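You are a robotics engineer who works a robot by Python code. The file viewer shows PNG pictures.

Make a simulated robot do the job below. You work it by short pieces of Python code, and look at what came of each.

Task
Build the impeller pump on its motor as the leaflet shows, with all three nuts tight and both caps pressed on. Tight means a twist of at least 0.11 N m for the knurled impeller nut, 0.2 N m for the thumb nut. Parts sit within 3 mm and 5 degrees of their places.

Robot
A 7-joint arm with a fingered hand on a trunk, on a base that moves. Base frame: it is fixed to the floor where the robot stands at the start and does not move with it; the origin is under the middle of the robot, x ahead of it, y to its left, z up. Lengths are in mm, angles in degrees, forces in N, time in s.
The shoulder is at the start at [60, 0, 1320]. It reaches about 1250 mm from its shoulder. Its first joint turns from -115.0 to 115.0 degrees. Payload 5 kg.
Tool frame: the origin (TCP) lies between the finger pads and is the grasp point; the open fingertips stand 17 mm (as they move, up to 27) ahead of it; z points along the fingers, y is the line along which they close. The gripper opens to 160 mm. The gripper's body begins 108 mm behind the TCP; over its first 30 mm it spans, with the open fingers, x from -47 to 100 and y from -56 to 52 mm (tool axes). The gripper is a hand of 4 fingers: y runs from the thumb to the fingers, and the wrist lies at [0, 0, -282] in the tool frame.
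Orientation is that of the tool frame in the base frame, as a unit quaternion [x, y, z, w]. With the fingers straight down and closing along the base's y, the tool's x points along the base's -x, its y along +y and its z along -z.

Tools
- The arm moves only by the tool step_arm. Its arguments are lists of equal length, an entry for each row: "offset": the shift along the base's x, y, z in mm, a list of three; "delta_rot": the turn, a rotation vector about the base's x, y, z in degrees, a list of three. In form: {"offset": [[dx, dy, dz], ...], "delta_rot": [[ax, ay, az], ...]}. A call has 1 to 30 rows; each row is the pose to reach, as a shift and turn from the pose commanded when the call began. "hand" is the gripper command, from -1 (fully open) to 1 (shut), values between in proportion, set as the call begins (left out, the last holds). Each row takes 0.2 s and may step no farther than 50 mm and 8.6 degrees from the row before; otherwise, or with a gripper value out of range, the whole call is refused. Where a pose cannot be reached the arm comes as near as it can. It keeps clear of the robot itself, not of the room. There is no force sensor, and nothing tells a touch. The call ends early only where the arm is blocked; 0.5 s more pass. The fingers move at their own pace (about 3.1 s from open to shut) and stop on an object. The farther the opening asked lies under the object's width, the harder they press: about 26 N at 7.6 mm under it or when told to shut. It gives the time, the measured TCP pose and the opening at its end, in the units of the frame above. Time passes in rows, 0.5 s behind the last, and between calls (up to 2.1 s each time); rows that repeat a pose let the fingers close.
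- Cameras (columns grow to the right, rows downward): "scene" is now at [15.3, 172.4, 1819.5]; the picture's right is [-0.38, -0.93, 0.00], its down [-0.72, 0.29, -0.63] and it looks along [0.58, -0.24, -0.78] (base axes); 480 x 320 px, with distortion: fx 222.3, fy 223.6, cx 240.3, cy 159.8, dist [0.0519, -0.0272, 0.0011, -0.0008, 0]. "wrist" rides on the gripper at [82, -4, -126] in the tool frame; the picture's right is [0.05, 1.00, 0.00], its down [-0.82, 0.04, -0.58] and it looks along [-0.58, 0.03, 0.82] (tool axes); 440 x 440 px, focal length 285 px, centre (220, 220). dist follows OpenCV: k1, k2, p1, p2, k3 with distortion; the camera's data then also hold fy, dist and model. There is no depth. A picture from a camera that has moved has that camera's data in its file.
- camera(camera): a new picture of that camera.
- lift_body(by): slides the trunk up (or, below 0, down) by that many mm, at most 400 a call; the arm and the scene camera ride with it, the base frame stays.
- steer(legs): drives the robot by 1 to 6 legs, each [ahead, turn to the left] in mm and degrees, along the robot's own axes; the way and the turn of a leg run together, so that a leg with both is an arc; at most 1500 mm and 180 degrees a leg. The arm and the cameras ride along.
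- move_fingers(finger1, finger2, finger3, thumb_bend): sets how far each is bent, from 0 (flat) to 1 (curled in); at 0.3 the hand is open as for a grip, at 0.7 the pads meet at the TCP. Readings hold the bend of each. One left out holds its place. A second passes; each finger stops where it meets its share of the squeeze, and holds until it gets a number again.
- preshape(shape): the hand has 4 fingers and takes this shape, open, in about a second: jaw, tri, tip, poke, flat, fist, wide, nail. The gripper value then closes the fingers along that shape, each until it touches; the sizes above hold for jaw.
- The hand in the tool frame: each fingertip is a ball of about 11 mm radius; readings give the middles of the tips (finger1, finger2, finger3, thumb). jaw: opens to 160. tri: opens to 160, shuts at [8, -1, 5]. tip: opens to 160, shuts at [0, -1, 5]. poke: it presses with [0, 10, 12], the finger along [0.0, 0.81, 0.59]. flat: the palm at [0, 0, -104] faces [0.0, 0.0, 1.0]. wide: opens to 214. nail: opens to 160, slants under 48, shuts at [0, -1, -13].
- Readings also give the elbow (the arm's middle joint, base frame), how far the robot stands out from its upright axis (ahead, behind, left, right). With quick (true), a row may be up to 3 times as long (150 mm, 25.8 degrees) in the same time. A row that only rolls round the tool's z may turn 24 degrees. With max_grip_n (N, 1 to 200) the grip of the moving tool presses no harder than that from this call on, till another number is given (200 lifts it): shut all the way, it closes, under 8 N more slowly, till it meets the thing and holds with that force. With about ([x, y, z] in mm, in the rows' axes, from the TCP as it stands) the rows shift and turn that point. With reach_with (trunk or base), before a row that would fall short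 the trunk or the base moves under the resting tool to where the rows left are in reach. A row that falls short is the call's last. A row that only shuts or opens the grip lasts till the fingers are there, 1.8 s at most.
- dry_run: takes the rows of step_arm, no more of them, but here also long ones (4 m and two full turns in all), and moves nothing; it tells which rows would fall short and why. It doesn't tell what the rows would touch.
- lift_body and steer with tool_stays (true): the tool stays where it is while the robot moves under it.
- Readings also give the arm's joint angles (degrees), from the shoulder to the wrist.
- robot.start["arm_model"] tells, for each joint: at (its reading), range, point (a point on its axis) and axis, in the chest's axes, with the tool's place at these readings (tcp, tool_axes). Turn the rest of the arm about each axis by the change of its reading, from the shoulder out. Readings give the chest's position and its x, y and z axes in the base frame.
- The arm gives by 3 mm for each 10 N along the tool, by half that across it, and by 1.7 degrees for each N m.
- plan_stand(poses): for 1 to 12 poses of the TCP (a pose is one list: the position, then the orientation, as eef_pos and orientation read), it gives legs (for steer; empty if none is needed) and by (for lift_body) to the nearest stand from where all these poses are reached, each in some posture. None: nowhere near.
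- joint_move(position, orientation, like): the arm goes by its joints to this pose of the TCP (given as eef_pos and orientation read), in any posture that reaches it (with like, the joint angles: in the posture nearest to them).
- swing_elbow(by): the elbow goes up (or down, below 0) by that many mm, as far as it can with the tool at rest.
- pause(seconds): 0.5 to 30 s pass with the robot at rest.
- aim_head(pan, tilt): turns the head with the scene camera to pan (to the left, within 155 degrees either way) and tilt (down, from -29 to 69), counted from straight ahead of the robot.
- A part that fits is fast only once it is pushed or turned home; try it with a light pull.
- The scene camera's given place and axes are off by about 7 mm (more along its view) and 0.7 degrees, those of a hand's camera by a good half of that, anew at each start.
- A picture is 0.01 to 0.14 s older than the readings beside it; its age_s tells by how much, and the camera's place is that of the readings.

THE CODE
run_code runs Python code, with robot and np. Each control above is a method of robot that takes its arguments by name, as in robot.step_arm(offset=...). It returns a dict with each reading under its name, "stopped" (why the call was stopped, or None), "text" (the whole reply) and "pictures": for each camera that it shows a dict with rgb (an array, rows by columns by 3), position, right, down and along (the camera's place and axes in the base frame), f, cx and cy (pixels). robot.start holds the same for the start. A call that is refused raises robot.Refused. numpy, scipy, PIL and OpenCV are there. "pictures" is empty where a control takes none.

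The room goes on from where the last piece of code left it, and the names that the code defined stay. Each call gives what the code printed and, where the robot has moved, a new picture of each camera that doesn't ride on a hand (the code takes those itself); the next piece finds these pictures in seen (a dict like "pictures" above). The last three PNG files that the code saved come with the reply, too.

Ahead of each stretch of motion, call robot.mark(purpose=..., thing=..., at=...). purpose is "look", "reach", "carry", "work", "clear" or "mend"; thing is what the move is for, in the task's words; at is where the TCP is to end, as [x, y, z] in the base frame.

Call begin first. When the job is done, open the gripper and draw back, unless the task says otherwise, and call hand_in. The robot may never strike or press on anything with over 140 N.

Request:
begin()

```text
The code runs in /workdir/runs/start0.
t: 0.0
eef_pos: [523.2, -364.9, 1212.0]
orientation: [0.0, 1.0, 0.001, 0.001]
opening: 159.8
shape: jaw
bend: [0.3, 0.3, 0.3, 0.3]
fingertips: [[30.0, 89.6, 7.3], [-0.3, 89.9, 6.9], [-30.0, 89.9, 7.8], [-0.5, -92.5, 3.7]]
joint angles: [51.6, 21.7, 16.2, 111.1, -7.8, 48.2, -121.3]
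elbow: [208.7, -169.5, 1767.3]
trunk travel left (down, up): [-675.0, 315.0]
robot x, y, heading: [0.6, 4.8, -0.1]
stands out: [591.0, 310.0, 350.0, 474.0]
chest position: [0.8, 0.1, 1319.3]
chest axes: [[1.0, 0.0, -0.0001], [0.0, 1.0, 0.0001], [0.0001, -0.0001, 1.0]]
head pan, tilt: [-22.2, 50.9]
at 0 s; pictures: scene
```

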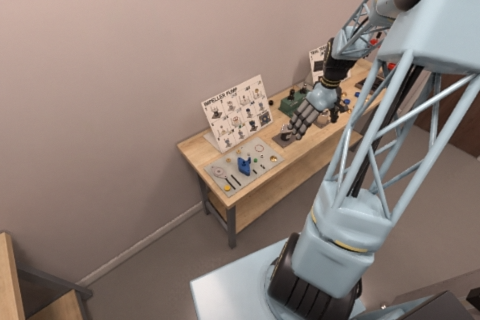

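```python
from PIL import Image
import cv2, json
print({k:(v if k not in('pictures',) else None) for k,v in robot.start.items()})
def save(p,name,s=1,crop=None):
    im=Image.fromarray(np.asarray(p['rgb']).astype(np.uint8))
    if crop: im=im.crop(crop)
    if s!=1: im=im.resize((int(im.width*s),int(im.height*s)),Image.LANCZOS)
    im.save(name)
r=robot.camera(camera='scene'); p=r['pictures']['scene']; print({k:v for k,v in p.items() if k!='rgb'})
save(p,'s.png',5,(170,50,400,230))
r=robot.camera(camera='wrist'); p=r['pictures']['wrist']; print({k:v for k,v in p.items() if k!='rgb'})
save(p,'w.png',2)
```

```text
{'stopped': None, 'text': 't: 0.0\neef_pos: [523.2, -364.9, 1212.0]\norientation: [0.0, 1.0, 0.001, 0.001]\nopening: 159.8\nshape: jaw\nbend: [0.3, 0.3, 0.3, 0.3]\nfingertips: [[30.0, 89.6, 7.3], [-0.3, 89.9, 6.9], [-30.0, 89.9, 7.8], [-0.5, -92.5, 3.7]]\njoint angles: [51.6, 21.7, 16.2, 111.1, -7.8, 48.2, -121.3]\nelbow: [208.7, -169.5, 1767.3]\ntrunk travel left (down, up): [-675.0, 315.0]\nrobot x, y, heading: [0.6, 4.8, -0.1]\nstands out: [591.0, 310.0, 350.0, 474.0]\nchest position: [0.8, 0.1, 1319.3]\nchest axes: [[1.0, 0.0, -0.0001], [0.0, 1.0, 0.0001], [0.0001, -0.0001, 1.0]]\nhead pan, tilt: [-22.2, 50.9]', 't': 0.0, 'eef_pos': [523.2, -364.9, 1212.0], 'orientation': [0.0, 1.0, 0.001, 0.001], 'opening': 159.8, 'shape': 'jaw', 'bend': [0.3, 0.3, 0.3, 0.3], 'fingertips': [[30.0, 89.6, 7.3], [-0.3, 89.9, 6.9], [-30.0, 89.9, 7.8], [-0.5, -92.5, 3.7]], 'joint angles': [51.6, 21.7, 16.2, 111.1, -7.8, 48.2, -121.3], 'elbow': [208.7, -169.5, 1767.3], 'trunk travel left (down, up)': [-675.0, 315.0], 'robot x, y, heading': [0.6, 4.8, -0.1], 'stands out': [591.0, 310.0, 350.0, 474.0], 'chest position': [0.8, 0.1, 1319.3], 'chest axes': [[1.0, 0.0, -0.0001], [0.0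, 1.0, 0.0001], [0.0001, -0.0001, 1.0]], 'head pan, tilt': [-22.2, 50.9], 'pictures': None, 'arm_model': {'at': [51.63, 21.72, 16.18, 111.12, -7.85, 48.19, -121.31], 'range': [[-112.0, 112.0], [-18.0, 155.0], [-147.0, 147.0], [2.0, 147.0], [-164.0, 164.0], [-115.0, 115.0], [-172.0, 172.0]], 'point': [[59.9, 0.1, -99.9], [59.9, 0.1, 0.1], [94.3, -43.4, 139.2], [208.0, -167.5, 448.5], [323.2, -244.4, 382.1], [523.0, -365.6, 173.4], [523.1, -365.5, 103.4]], 'axis': [[0.0001, -0.0001, -1.0], [0.7841, 0.6207, 0.0], [0.2297, -0.2901, 0.929], [0.5924, 0.799, 0.1031], [0.6376, -0.3867, -0.6663], [0.5196, 0.8544, 0.0013], [0.0011, 0.0008, -1.0]], 'slides': [False, False, False, False, False, False, False], 'tcp': [523.3, -365.4, -108.4], 'tool_axes': [[-1.0, -0.0001, -0.0011], [-0.0002, 1.0, 0.0008], [0.0011, 0.0008, -1.0]]}}
{'position': array([  15.3,  172.4, 1819.5]), 'right': array([-0.3779, -0.9259,  0.    ]), 'down': array([-0.7187,  0.2934, -0.6304]), 'along': array([ 0.5837, -0.2382, -0.7763]), 'f': 222.3, 'cx': 240.3, 'cy': 159.8, 'fy': 223.6, 'dist': array([ 0.0519, -0.0272,  0.0011, -0.0008,  0.    ]), 'model': 'radial', 'age_s': 0.1}
{'position': array([ 441.1, -370.8, 1337.9]), 'right': array([-0.0504,  0.9988,  0.0012]), 'down': array([0.8141, 0.0404, 0.5793]), 'along': array([ 0.5786,  0.0302, -0.8151]), 'f': 284.6, 'cx': 220.0, 'cy': 220.0, 'age_s': 0.122}
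at 0 s; pictures: s.png, w.png
```

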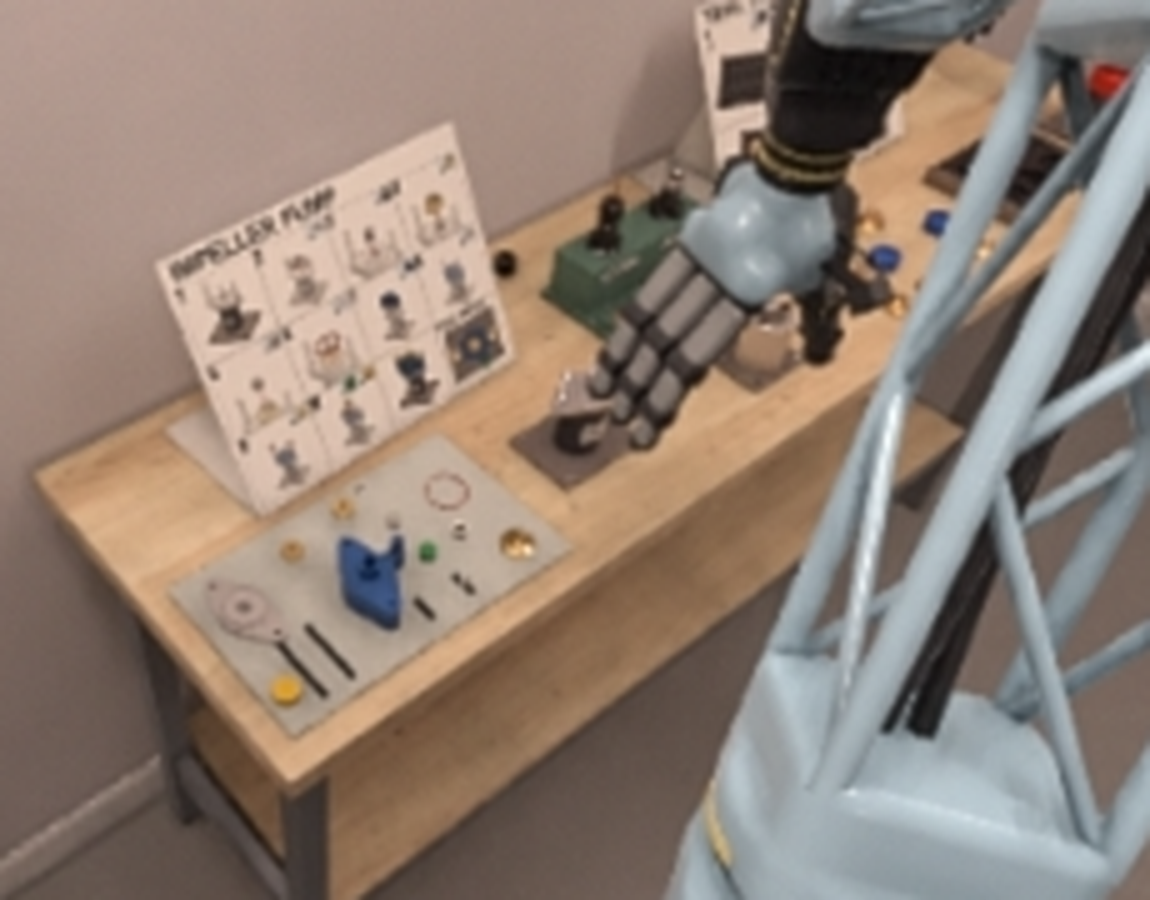

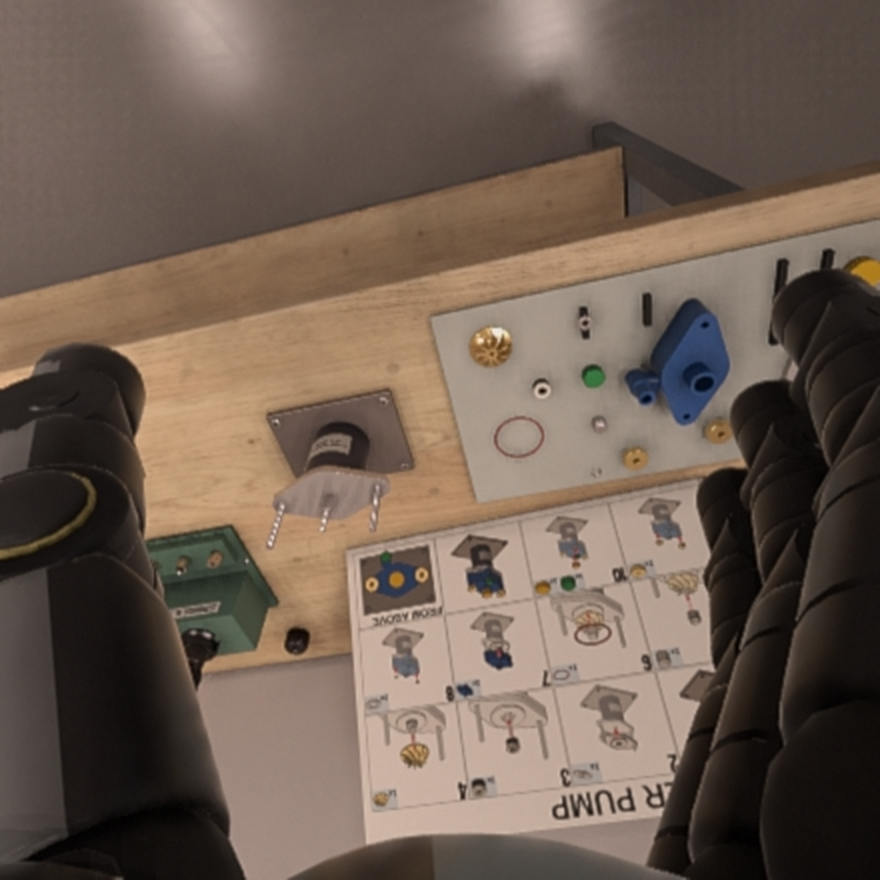

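```python
W0=p; S0=robot.camera(camera='scene')['pictures']['scene']
def saver(p,name,s,crop):
    im=Image.fromarray(np.asarray(p['rgb']).astype(np.uint8)).crop(crop)
    im=im.resize((int(im.width*s),int(im.height*s)),Image.BICUBIC).rotate(180); im.save(name)
saver(W0,'a.png',6,(165,235,375,425))
saver(W0,'b.png',5,(205,110,440,260))
def ray(p,u,v):
    f=p['f']; fy=p.get('fy',f)
    if 'dist' in p:
        K=np.array([[f,0,p['cx']],[0,fy,p['cy']],[0,0,1]])
        x,y=cv2.undistortPoints(np.array([[[u,v]]],float),K,np.array(p['dist'],float))[0,0]
    else: x,y=(u-p['cx'])/f,(v-p['cy'])/fy
    d=np.array(p['along'])+x*np.array(p['right'])+y*np.array(p['down'])
    return np.array(p['position'],float),d/np.linalg.norm(d)
def onz(p,u,v,z):
    o,d=ray(p,u,v); return o+d*(z-o[2])/d[2]
def tri(obs):
    A=np.zeros((3,3));b=np.zeros(3);R=[]
    for p,u,v in obs:
        o,d=ray(p,u,v);M=np.eye(3)-np.outer(d,d);A+=M;b+=M@o;R.append((M,o))
    x=np.linalg.solve(A,b)
    return x,[round(float(np.linalg.norm(M@(x-o))),1) for M,o in R]
def proj(p,X):
    X=np.atleast_2d(np.array(X,float))-np.array(p['position'])
    c=np.stack([X@np.array(p['right']),X@np.array(p['down']),X@np.array(p['along'])],1)
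    x,y=c[:,0]/c[:,2],c[:,1]/c[:,2]
    if 'dist' in p:
        k1,k2,p1,p2,k3=p['dist'];r2=x*x+y*y;rad=1+k1*r2+k2*r2**2+k3*r2**3
        x,y=x*rad+2*p1*x*y+p2*(r2+2*x*x),y*rad+p1*(r2+2*y*y)+2*p2*x*y
    return np.stack([p['cx']+p['f']*x,p['cy']+p.get('fy',p['f'])*y],1)
for n,(a,b) in dict(imp=((518,544),(491,345)),green=((428,551),(594,375)),matc=((573,549),(431,317)),matb=((440,433),(477,501)),oring=((447,492),(519,437)),knob=((505,263),(297,641)),yel=((286,690),(866,269))).items():
    print(n,tri([(S0,170+a[0]/5-.5,50+a[1]/5-.5),(W0,b[0]/2-.5,b[1]/2-.5)]))
```

```text
imp (array([ 687.23745471, -307.74362077,  836.31397978]), [5.7, 5.7])
green (array([ 710.29848803, -204.35262218,  845.09031515]), [5.6, 5.6])
matc (array([ 663.67303741, -366.96178767,  828.29635903]), [4.8, 4.8])
matb (array([ 894.45403086, -304.16272695,  825.68763606]), [3.1, 3.1])
oring (array([ 794.52283516, -267.06029851,  833.06616051]), [3.8, 3.8])
knob (array([1194.53987725, -549.42442663,  811.30404682]), [1.0, 1.0])
yel (array([592.19738052,   6.82773296, 854.63905346]), [7.1, 7.1])
at 0 s; pictures: a.png, b.png
```

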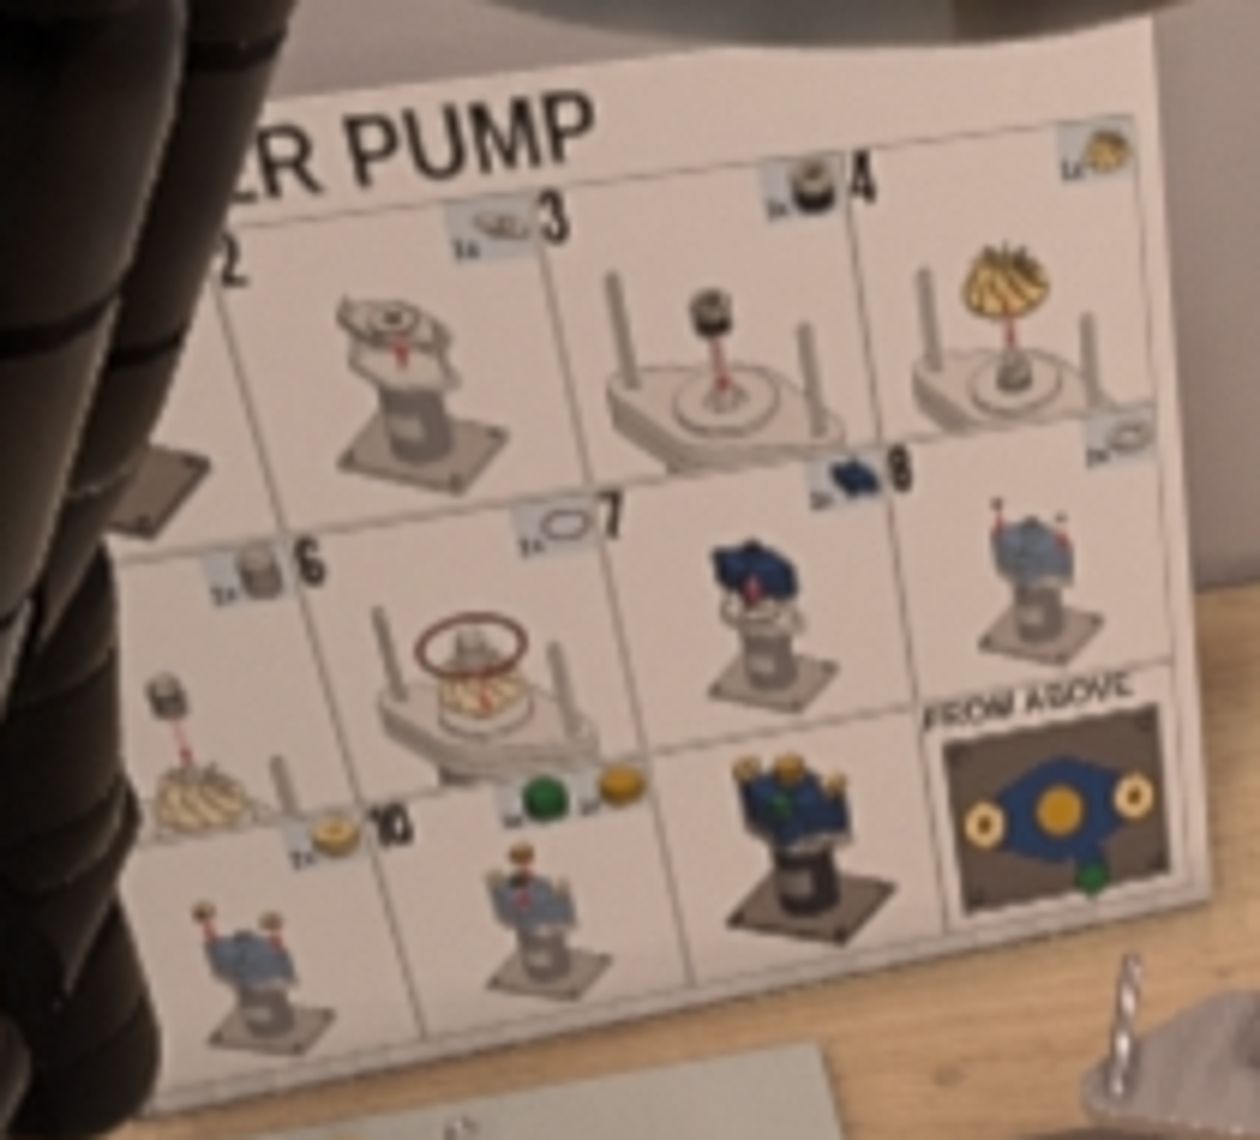

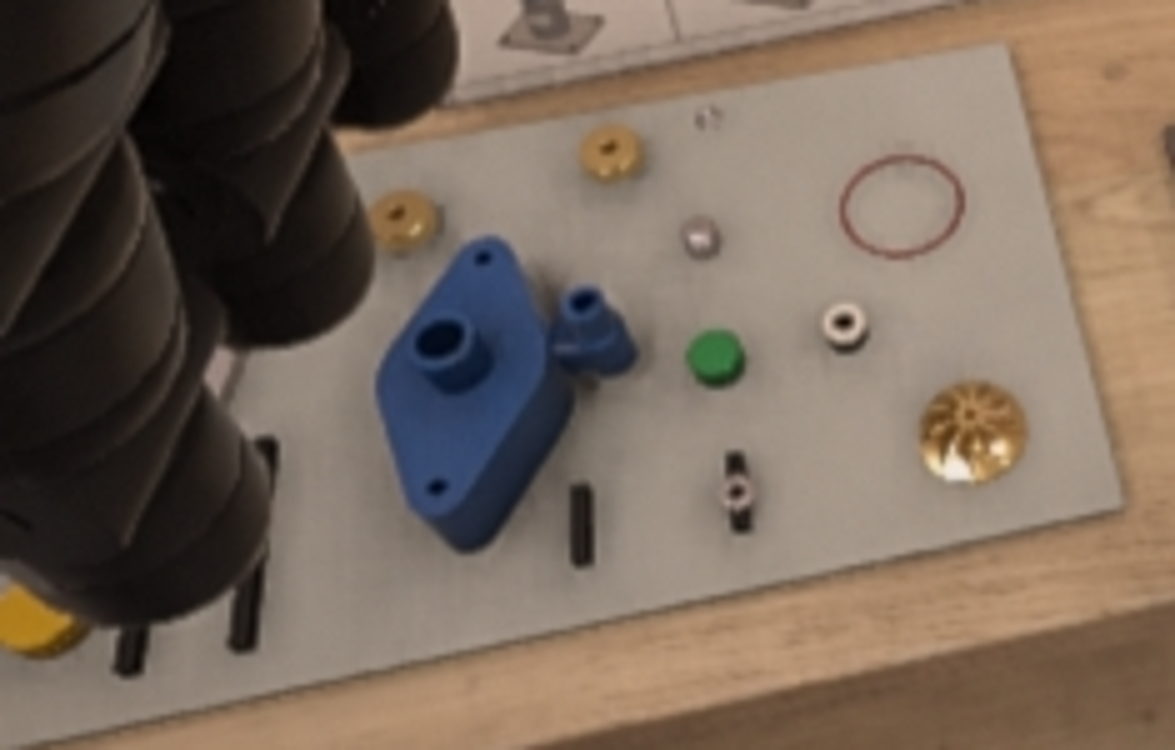

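```python
def ortho(p,z,x0,x1,y0,y1,s,name=None,grid=50):
    # picture: up = +x, left = +y
    H=int((x1-x0)*s);Wd=int((y1-y0)*s)
    xs=x1-(np.arange(H)+.5)/s; ys=y1-(np.arange(Wd)+.5)/s
    X,Y=np.meshgrid(xs,ys,indexing='ij')
    uv=proj(p,np.stack([X.ravel(),Y.ravel(),np.full(X.size,z)],1)).reshape(H,Wd,2).astype(np.float32)
    im=cv2.remap(np.asarray(p['rgb']).astype(np.uint8),uv[...,0],uv[...,1],cv2.INTER_CUBIC)
    if grid:
        for x in np.arange(np.ceil(x0/grid)*grid,x1,grid):
            r=int((x1-x)*s); cv2.line(im,(0,r),(12,r),(255,255,0),1); cv2.putText(im,str(int(x)),(14,r+4),0,.4,(255,255,0),1)
            for y in np.arange(np.ceil(y0/grid)*grid,y1,grid):
                c=int((y1-y)*s); cv2.circle(im,(c,r),1,(0,255,255),-1)
        for y in np.arange(np.ceil(y0/grid)*grid,y1,grid):
            c=int((y1-y)*s); cv2.line(im,(c,0),(c,12),(255,255,0),1); cv2.putText(im,str(int(y)),(c-14,24),0,.4,(255,255,0),1)
    if name: Image.fromarray(im).save(name)
    return im
ortho(W0,830,500,1100,-750,150,1.4,'a.png');ortho(S0,830,400,1200,-1100,200,1.0,'b.png',100)
save(S0,'s.png',3)
```

```text
at 0 s; pictures: a.png, b.png, s.png
```

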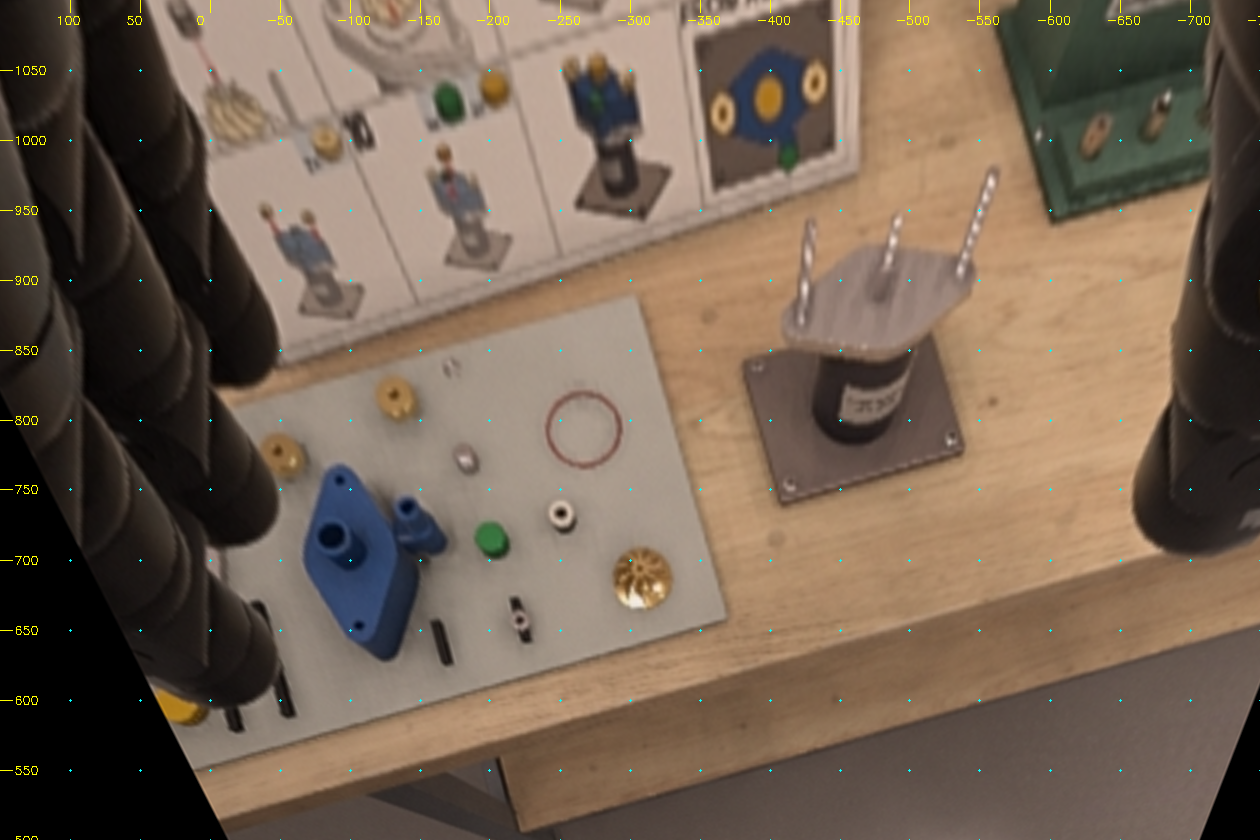

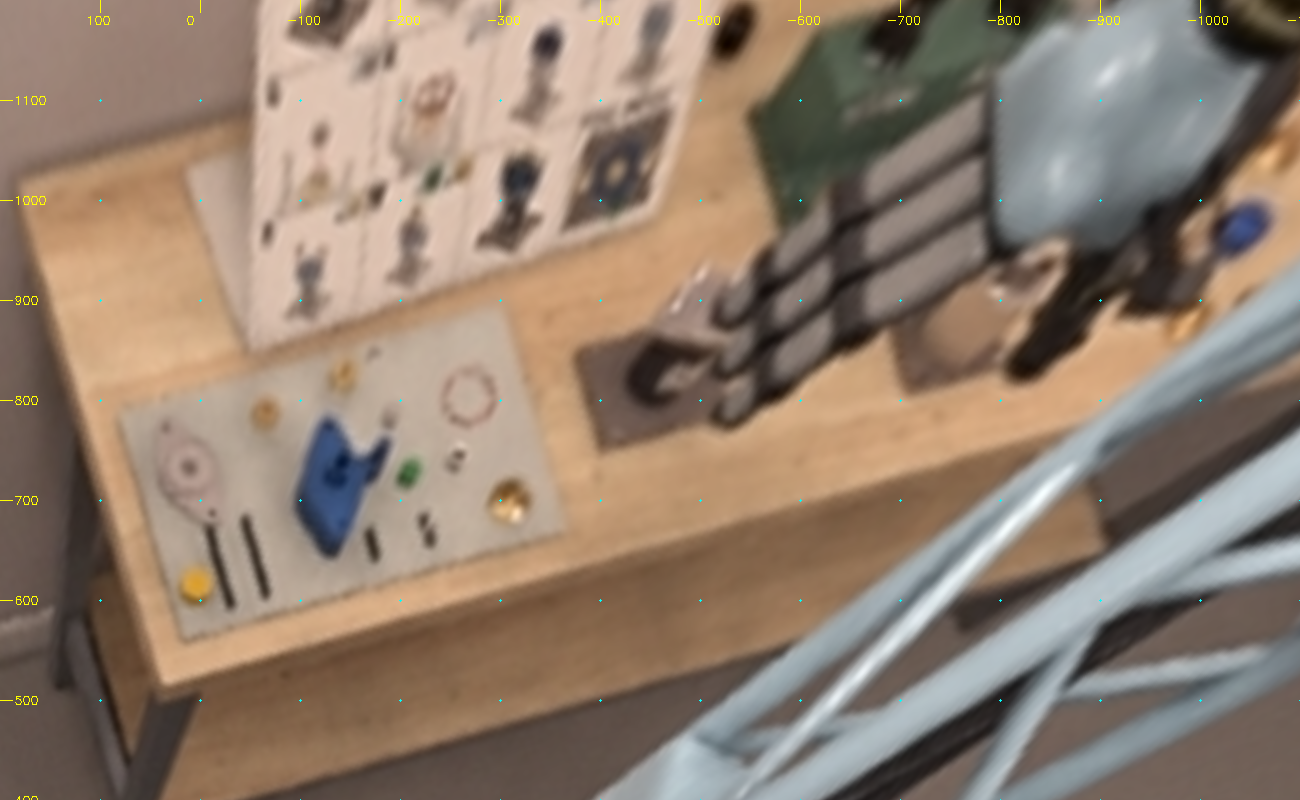

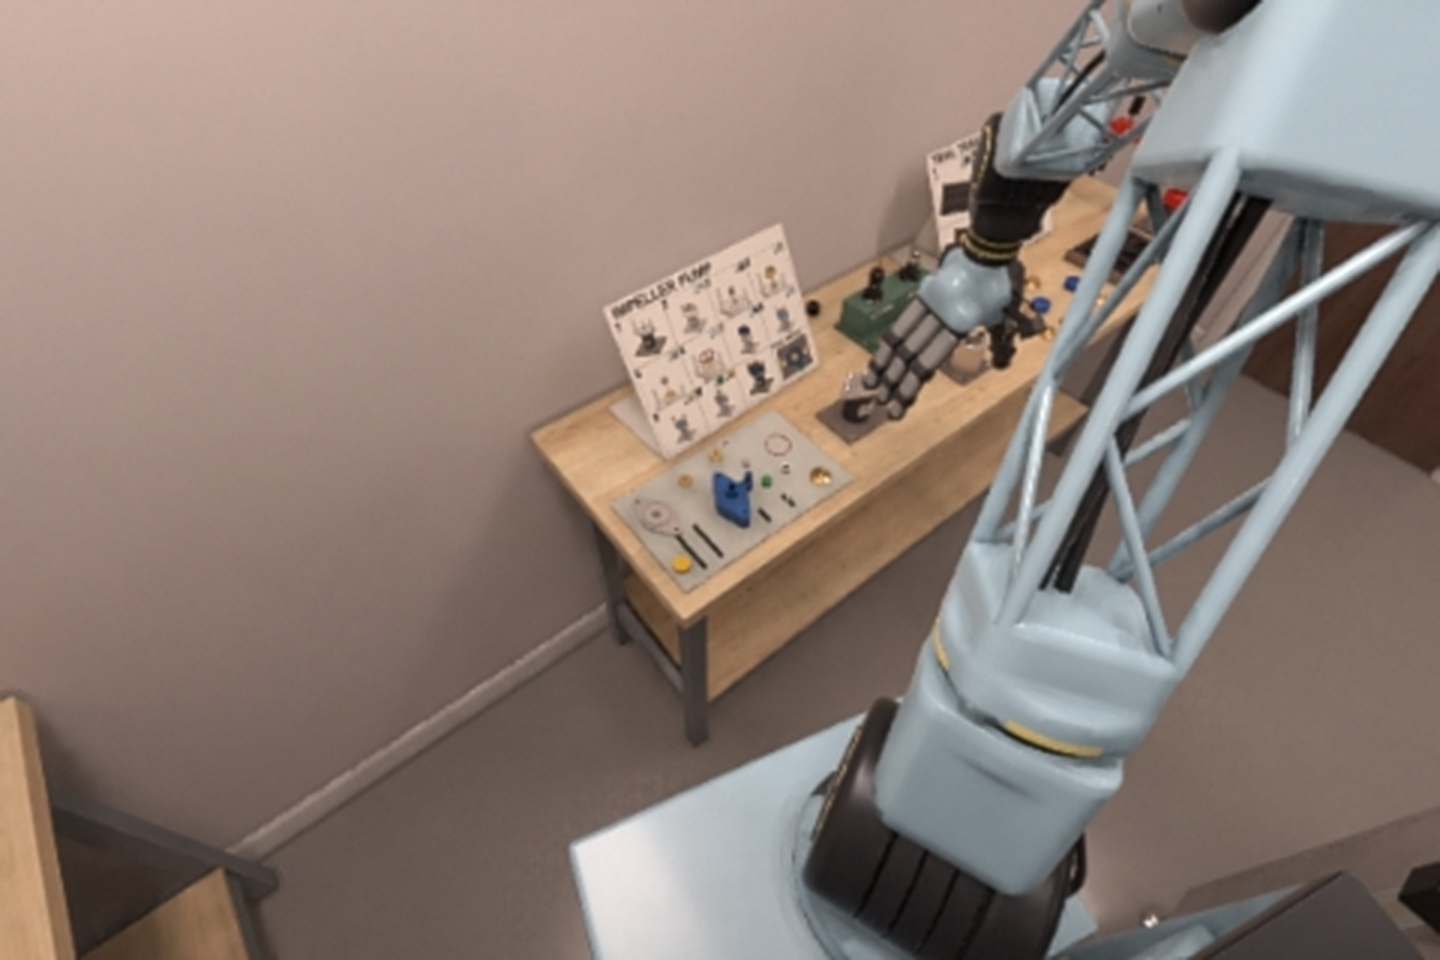

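```python
from scipy.spatial.transform import Rotation as Rot, Slerp
import pickle
AM=robot.start['arm_model']
def Rpsi(psi,tx=0,ty=0):
    c,s=np.cos(np.radians(psi)),np.sin(np.radians(psi))
    R=Rot.from_matrix(np.array([[-c,-s,0],[-s,c,0],[0,0,-1]]))
    return R*Rot.from_rotvec(np.radians([tx,ty,0]))
def psi_of(R):
    x=R.as_matrix()[:,0]; return np.degrees(np.arctan2(-x[1],-x[0]))
for P,ps in [((825,-510,990),-75),((810,-460,1080),-75),((610,0,845),10),((725,10,845),27)]:
    d=np.array(P)-np.array(robot.start['eef_pos'])
    r=robot.dry_run(offset=[list(map(float,d))],delta_rot=[[0,0,float(ps)]]); print(r['text'])
r=robot.plan_stand(poses=[[825,-510,990]+list(Rpsi(-75).as_quat()),[610,0,845]+list(Rpsi(10).as_quat())]);print(r['text'])
print([m for m in dir(robot) if not m.startswith('_')])
```

```text
every row is in reach
fingertips at the last pose, as now bent (base frame): [[904.0, -458.0, 983.0], [912.0, -487.0, 983.0], [920.0, -516.0, 983.0], [736.0, -534.0, 985.0]]
every row is in reach
fingertips at the last pose, as now bent (base frame): [[889.0, -408.0, 1073.0], [897.0, -437.0, 1073.0], [905.0, -466.0, 1073.0], [721.0, -484.0, 1075.0]]
every row is in reach
fingertips at the last pose, as now bent (base frame): [[565.0, 83.0, 838.0], [595.0, 88.0, 838.0], [624.0, 93.0, 838.0], [626.0, -91.0, 840.0]]
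every row is in reach
fingertips at the last pose, as now bent (base frame): [[658.0, 76.0, 838.0], [684.0, 90.0, 838.0], [711.0, 103.0, 838.0], [767.0, -73.0, 840.0]]
legs: [[0.0, -26.6], [167.7, 0.0], [0.0, 26.6]]
by: 0.0
['Refused', 'start']
at 0 s; pictures: scene
```

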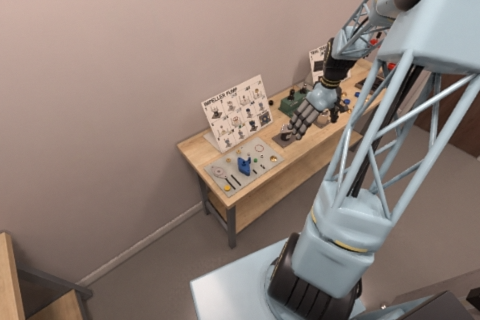

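```python
class St: pass
S=St(); S.log=[]; PICS={}
def upd(r):
    S.r=r; S.p=np.array(r['eef_pos'],float); S.R=Rot.from_quat(r['orientation'])
def sync(): S.cp=S.p.copy(); S.cR=S.R
def show(r=None):
    r=r or S.r
    z=S.R.as_matrix()[:,2]
    print('t',r['t'],'pos',r['eef_pos'],'psi %.1f'%psi_of(S.R),'z-axis',np.round(z,3),'err',np.round(S.p-S.cp,1),'open',r['opening'],r['shape'],'stop',r['stopped'])
    print('   tips',r['fingertips'],'bend',r['bend'],'j',r['joint angles'])
def send(poses,hand=None,**kw):
    # poses: list of (pos,R), absolute
    r=None
    for i in range(0,len(poses),30):
        ch=poses[i:i+30]
        off=[[float(v) for v in (np.array(p)-S.cp)] for p,R in ch]
        rot=[[float(v) for v in np.degrees((R*S.cR.inv()).as_rotvec())] for p,R in ch]
        a=dict(offset=off,delta_rot=rot,**kw)
        if hand is not None and i==0: a['hand']=float(hand)
        r=robot.step_arm(**a); upd(r); S.cp=np.array(ch[-1][0],float); S.cR=ch[-1][1]
        S.log.append((S.cp.copy(),S.cR,S.p.copy(),S.R,r['t']))
        if r['stopped']: print('STOPPED',r['text']); sync(); break
    return r
def path(wps,step=40,rstep=8,blend=0,ease=True):
    # through way points (pos,R); corners rounded by `blend` mm
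    P=[S.cp]+[np.array(p,float) for p,R in wps]; Rs=[S.cR]+[R for p,R in wps]
    L=[max(np.linalg.norm(P[i+1]-P[i])/step,np.degrees((Rs[i+1]*Rs[i].inv()).magnitude())/rstep,1e-6) for i in range(len(wps))]
    T=np.r_[0,np.cumsum(L)]; sl=Slerp(T,Rot.concatenate(Rs)); P=np.array(P)
    n=max(1,int(np.ceil(T[-1]-1e-6)))
    if ease and n>=3:
        w=np.ones(n+1); w[0]=.6; w[-1]=.4; ts=np.cumsum(w)/w.sum()*T[-1]
    else: ts=np.arange(1,n+1)/n*T[-1]
    ts=np.minimum(ts,T[-1])
    f=lambda t:np.array([np.interp(t,T,P[:,k]) for k in range(3)])
    out=[]
    for t in ts:
        h=min(blend/step,t,T[-1]-t)
        p=np.mean([f(t+h*u) for u in np.linspace(-1,1,9)],0) if h>0 else f(t)
        out.append((p,sl([t])[0]))
    return out
def go(wps,hand=None,step=40,rstep=8,blend=0,hold=0,**kw):
    ps=path(wps,step,rstep,blend); ps+= [ps[-1]]*hold
    r=send(ps,hand,**kw); show(); return r
def snap(name,s=2,rot=True):
    r=robot.camera(camera='wrist'); p=dict(r['pictures']['wrist']); p['tcp']=S.p.copy(); p['R']=S.R; p['tips']=S.r['fingertips']; PICS[name]=p
    save(p,'w_'+name+'.png',s); return p
def mark(purpose,thing,at): robot.mark(purpose=purpose,thing=thing,at=[float(v) for v in at])
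upd(robot.start); sync(); W0['tcp']=S.p.copy(); W0['R']=S.R; PICS['w0']=W0
mark('reach','back plate',[633,-365,1212])
r=robot.steer(legs=[[110,0]]); print(r['text']); upd(r); sync()
snap('a1')
```

```text
t: 1.6
eef_pos: [631.5, -364.9, 1210.8]
orientation: [0.0, 1.0, 0.001, 0.001]
opening: 159.8
shape: jaw
bend: [0.3, 0.3, 0.3, 0.3]
fingertips: [[30.0, 89.6, 7.3], [-0.3, 89.9, 6.9], [-30.0, 89.9, 7.8], [-0.5, -92.5, 3.7]]
joint angles: [51.6, 21.7, 16.2, 111.1, -7.9, 48.2, -121.3]
elbow: [316.1, -170.9, 1766.3]
trunk travel left (down, up): [-675.0, 315.0]
robot x, y, heading: [108.8, -1.7, -0.1]
stands out: [591.0, 310.0, 350.0, 474.0]
chest position: [108.3, -0.7, 1319.1]
chest axes: [[1.0, 0.0001, 0.0003], [-0.0001, 1.0, 0.0001], [-0.0003, -0.0001, 1.0]]
head pan, tilt: [-22.2, 50.9]
at 2 s; pictures: scene, w_a1.png
```

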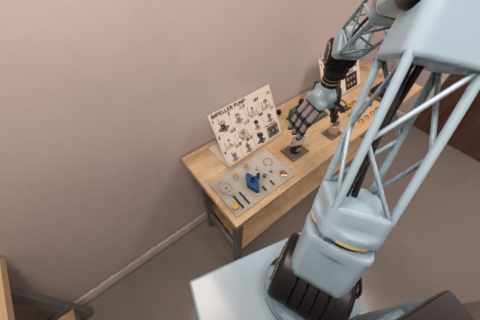

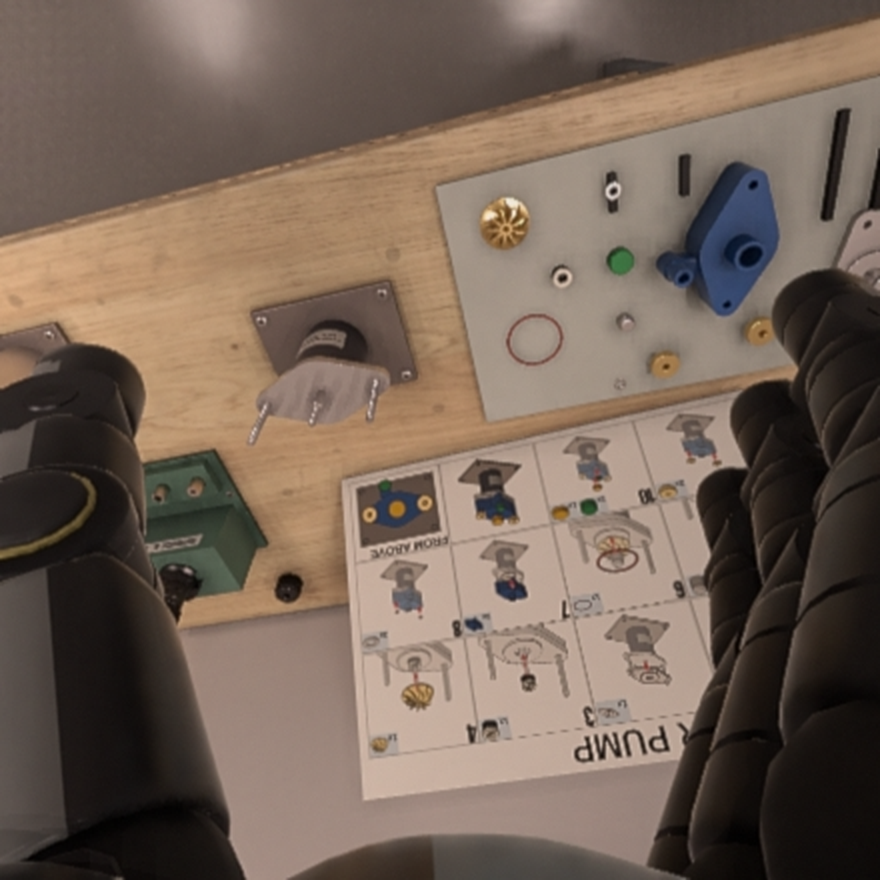

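```python
A1=PICS['a1']
h=lambda a:(a[0]/2-.5,a[1]/2-.5)
for n,(a,b) in dict(matc=((431,317),(436,186)),matb=((477,501),(486,421)),oring=((519,437),(535,339)),lb=((346,549),(342,480)),studR=((270,547),(251,442)),studL=((374,530),(371,418)),shaft=((323,530),(311,423)),washer=((597,471),(620,384)),bscrew=((276,422),(262,320))).items():
    print(n,tri([(W0,*h(a)),(A1,*h(b))]))
S1=seen['scene']
print(tri([(S0,170+452/5-.5,50+123/5-.5),(A1,*h((363,799)))]))
save(S1,'s.png',5,(170,70,400,230))
```

```text
matc (array([ 648.48099946, -368.3620565 ,  852.4534628 ]), [0.5, 0.5])
matb (array([ 874.33566062, -306.13303474,  843.99537733]), [0.7, 0.7])
oring (array([ 773.46166622, -271.92254043,  857.14447526]), [1.0, 1.0])
lb (array([ 967.50643359, -461.1156998 ,  836.92422396]), [1.2, 1.2])
studR (array([ 805.72507247, -498.61103088,  991.55150006]), [0.6, 0.6])
studL (array([ 776.17077016, -408.22148405,  996.70281639]), [0.7, 0.7])
shaft (array([ 792.28459841, -454.22399408,  982.53548781]), [0.2, 0.2])
washer (array([ 822.39571292, -178.17780153,  846.05687726]), [0.6, 0.6])
bscrew (array([ 769.74464418, -521.30157926,  852.95402804]), [0.9, 0.9])
(array([1127.50681636, -410.12799701, 1098.9571922 ]), [2.6, 2.6])
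at 2 s; pictures: s.png
```

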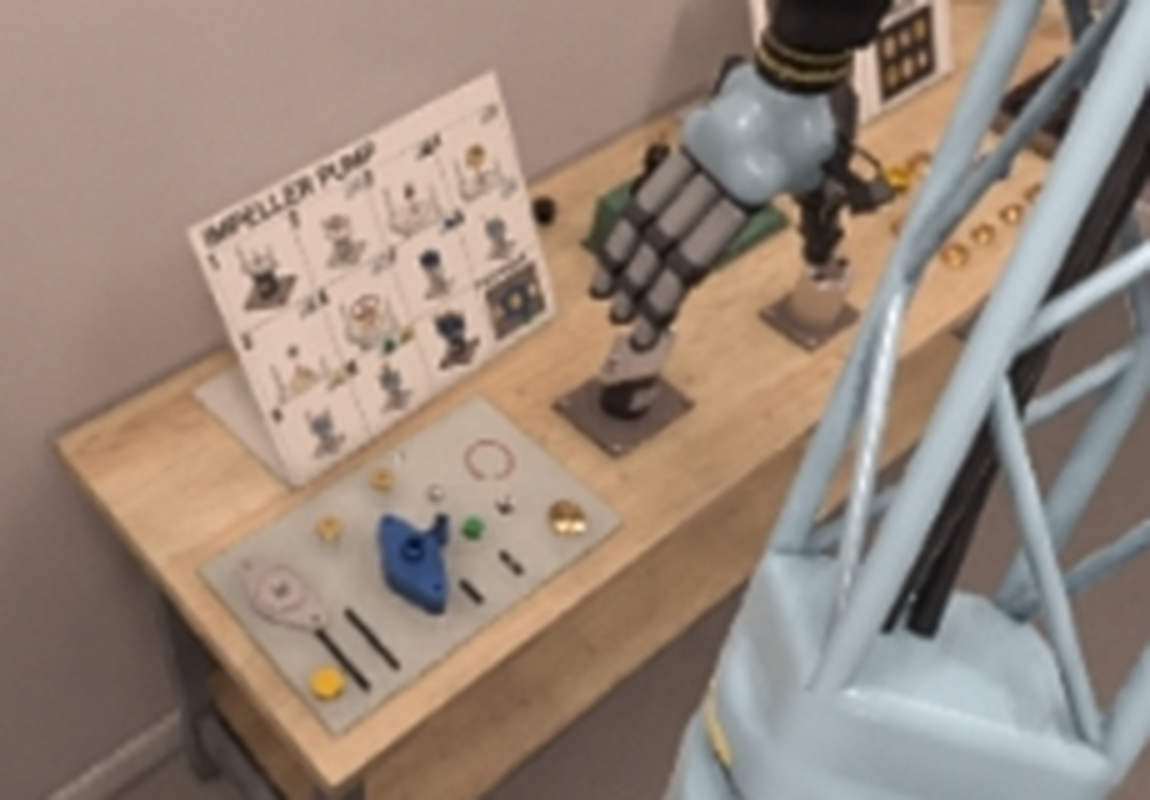

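```python
mark('look','leaflet',[805,-290,1065])
go([((805,-290,1065),Rpsi(15,0,-14))])
p=snap('a2',2)
saver(p,'a.png',4,(60,100,400,420))
```

```text
t 3.5 pos [805.0, -290.3, 1066.9] psi 14.9 z-axis [ 0.226  0.062 -0.972] err [ 0.  -0.3  1.9] open 159.8 jaw stop None
   tips [[29.1, 90.7, 6.0], [0.0, 89.9, 6.3], [-29.4, 89.9, 5.8], [-0.5, -92.5, 3.7]] bend [0.3, 0.3, 0.3, 0.3] j [44.8, 40.2, 21.8, 105.5, -10.1, 26.8, -125.4]
at 3 s; pictures: scene, w_a2.png, a.png
```

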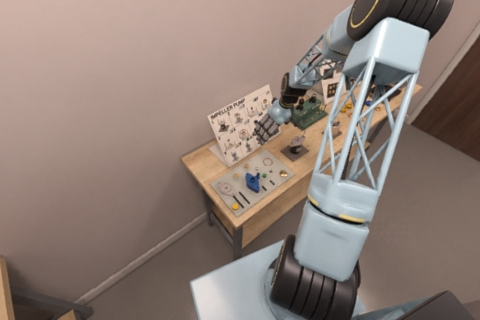

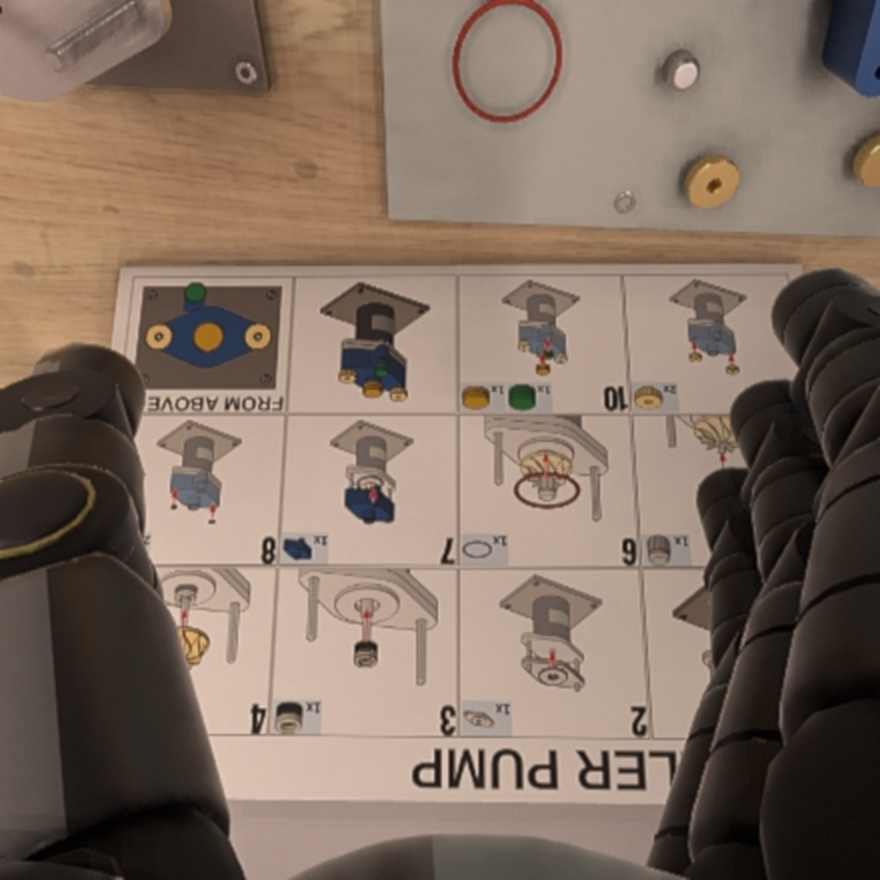

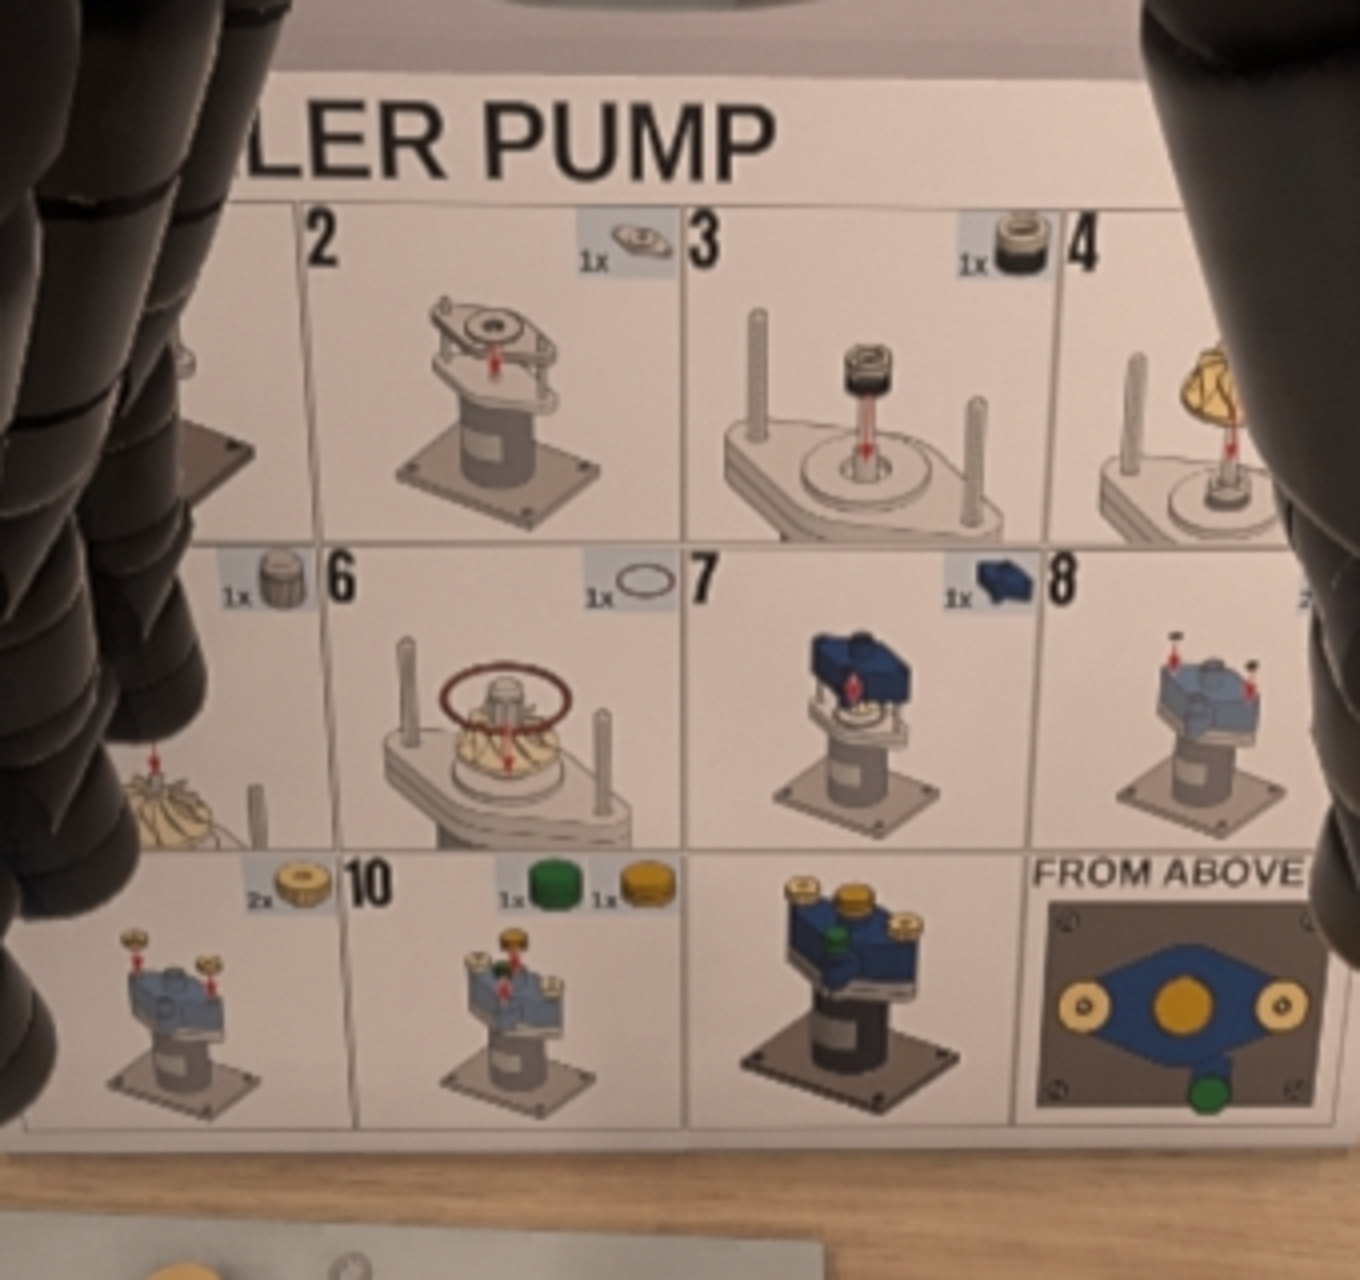

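```python
mark('reach','back plate',[712,5,935])
go([((730,-110,1000),Rpsi(21))])
p=snap('a3',2)
go([((712,5,935),Rpsi(27))])
p=snap('a4',2)
```

```text
t 5.3 pos [731.6, -113.3, 1000.1] psi 21.1 z-axis [ 0.005 -0.005 -1.   ] err [ 1.6 -3.3  0.1] open 159.8 jaw stop None
   tips [[29.1, 90.7, 6.0], [0.0, 89.9, 6.3], [-29.4, 89.9, 5.8], [-0.5, -92.5, 3.7]] bend [0.3, 0.3, 0.3, 0.3] j [19.4, 38.7, 10.0, 117.5, -15.3, 24.7, -108.8]
t 6.8 pos [712.4, 5.7, 936.5] psi 27.0 z-axis [-0.003 -0.005 -1.   ] err [0.4 0.7 1.5] open 159.8 jaw stop None
   tips [[29.1, 90.7, 6.0], [0.0, 89.9, 6.3], [-29.4, 89.9, 5.8], [-0.5, -92.5, 3.7]] bend [0.3, 0.3, 0.3, 0.3] j [5.4, 44.1, 7.2, 120.3, -18.2, 16.8, -99.8]
at 7 s; pictures: scene, w_a3.png, w_a4.png
```

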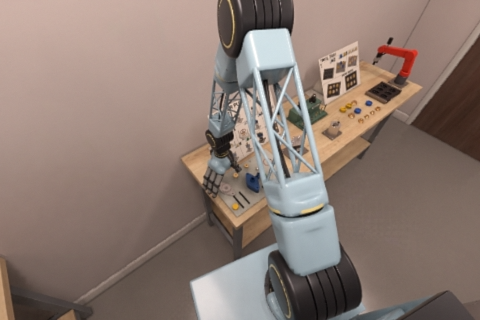

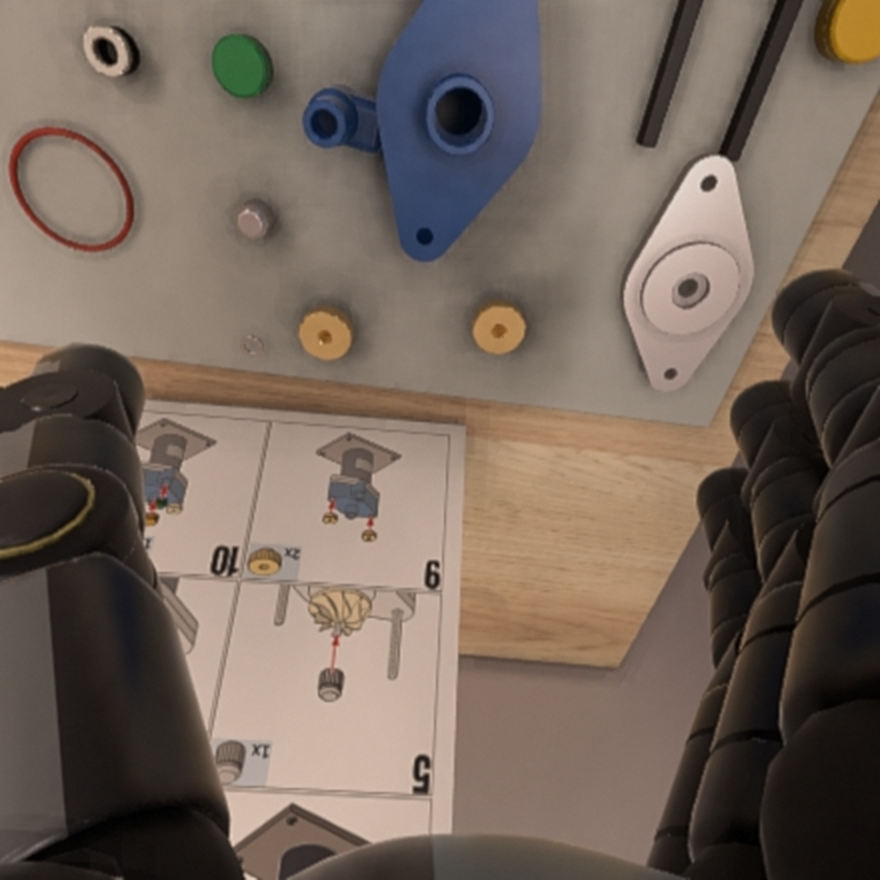

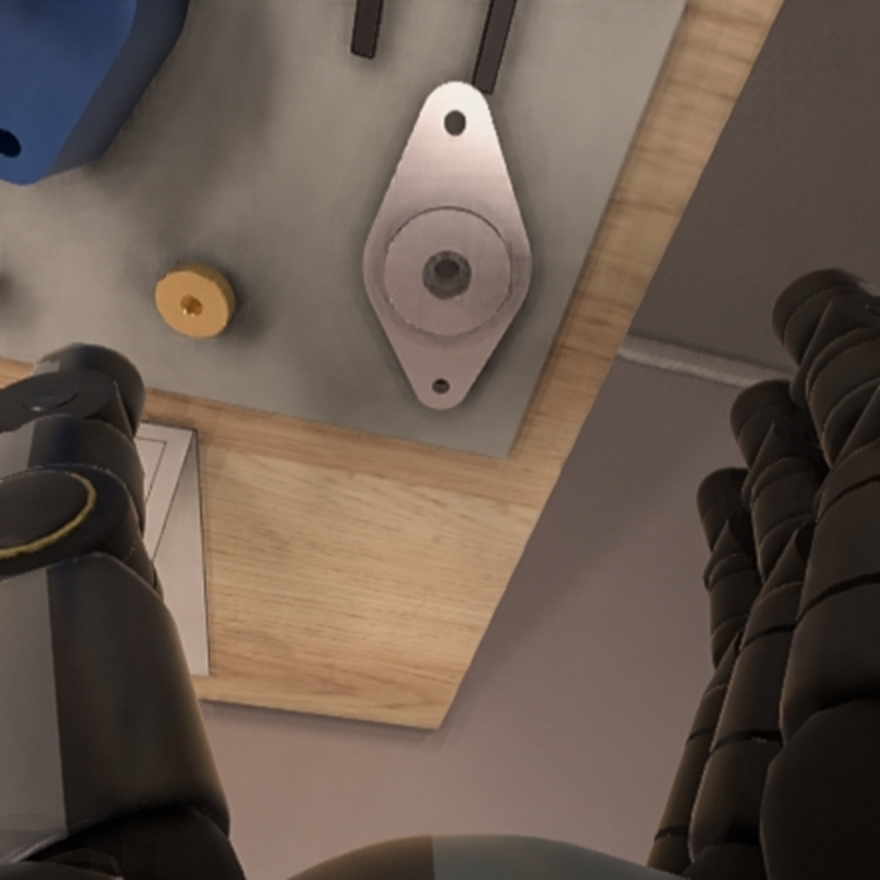

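```python
def snap(name,s=2):
    r=robot.camera(camera='wrist'); p=dict(r['pictures']['wrist'])
    if 'eef_pos' in r: upd(r)
    p['tcp']=S.p.copy(); p['R']=S.R; p['tips']=S.r['fingertips']; PICS[name]=p
    if s: save(p,'w_'+name+'.png',s)
    return p
r=robot.camera(camera='wrist'); print(r.keys()); print(r['text'])
p=snap('a5',0)
for n,q in PICS.items():
    Rm=q['R'].as_matrix()
    print(n,np.round(q['tcp'],1),np.round(Rm.T@(q['position']-q['tcp']),2),np.round(Rm.T@q['right'],4),np.round(Rm.T@q['along'],4),q['age_s'])
save(p,'a.png',6,(160,30,290,220))
print(np.abs(p['rgb'].astype(int)-PICS['a4']['rgb'].astype(int)).mean())
```

```text
dict_keys(['stopped', 'text', 'taken', 'pictures'])
taken
w0 [ 523.2 -364.9 1212. ] [  81.85   -5.65 -126.08] [5.040e-02 9.988e-01 7.000e-04] [-0.577   0.0286  0.8163] 0.122
a1 [ 631.5 -364.9 1210.8] [  79.95   -4.05 -126.97] [0.0518 0.9987 0.0015] [-0.5776  0.0288  0.8158] 0.121
a2 [ 805.  -290.3 1066.9] [  81.09   -4.19 -124.28] [0.0534 0.9986 0.0023] [-0.5765  0.0289  0.8166] 0.099
a3 [ 731.6 -113.3 1000.1] [  83.24   -4.18 -127.11] [ 0.0503  0.9987 -0.003 ] [-0.5766  0.0314  0.8164] 0.124
a4 [712.4   5.7 936.5] [  81.46   -4.92 -126.49] [ 0.0531  0.9986 -0.0013] [-0.5768  0.0317  0.8163] 0.117
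a5 [712.4   5.7 936.5] [  81.46   -4.92 -126.49] [ 0.0531  0.9986 -0.0013] [-0.5768  0.0317  0.8163] 0.117
6.4359125344352615
at 7 s; pictures: a.png
```

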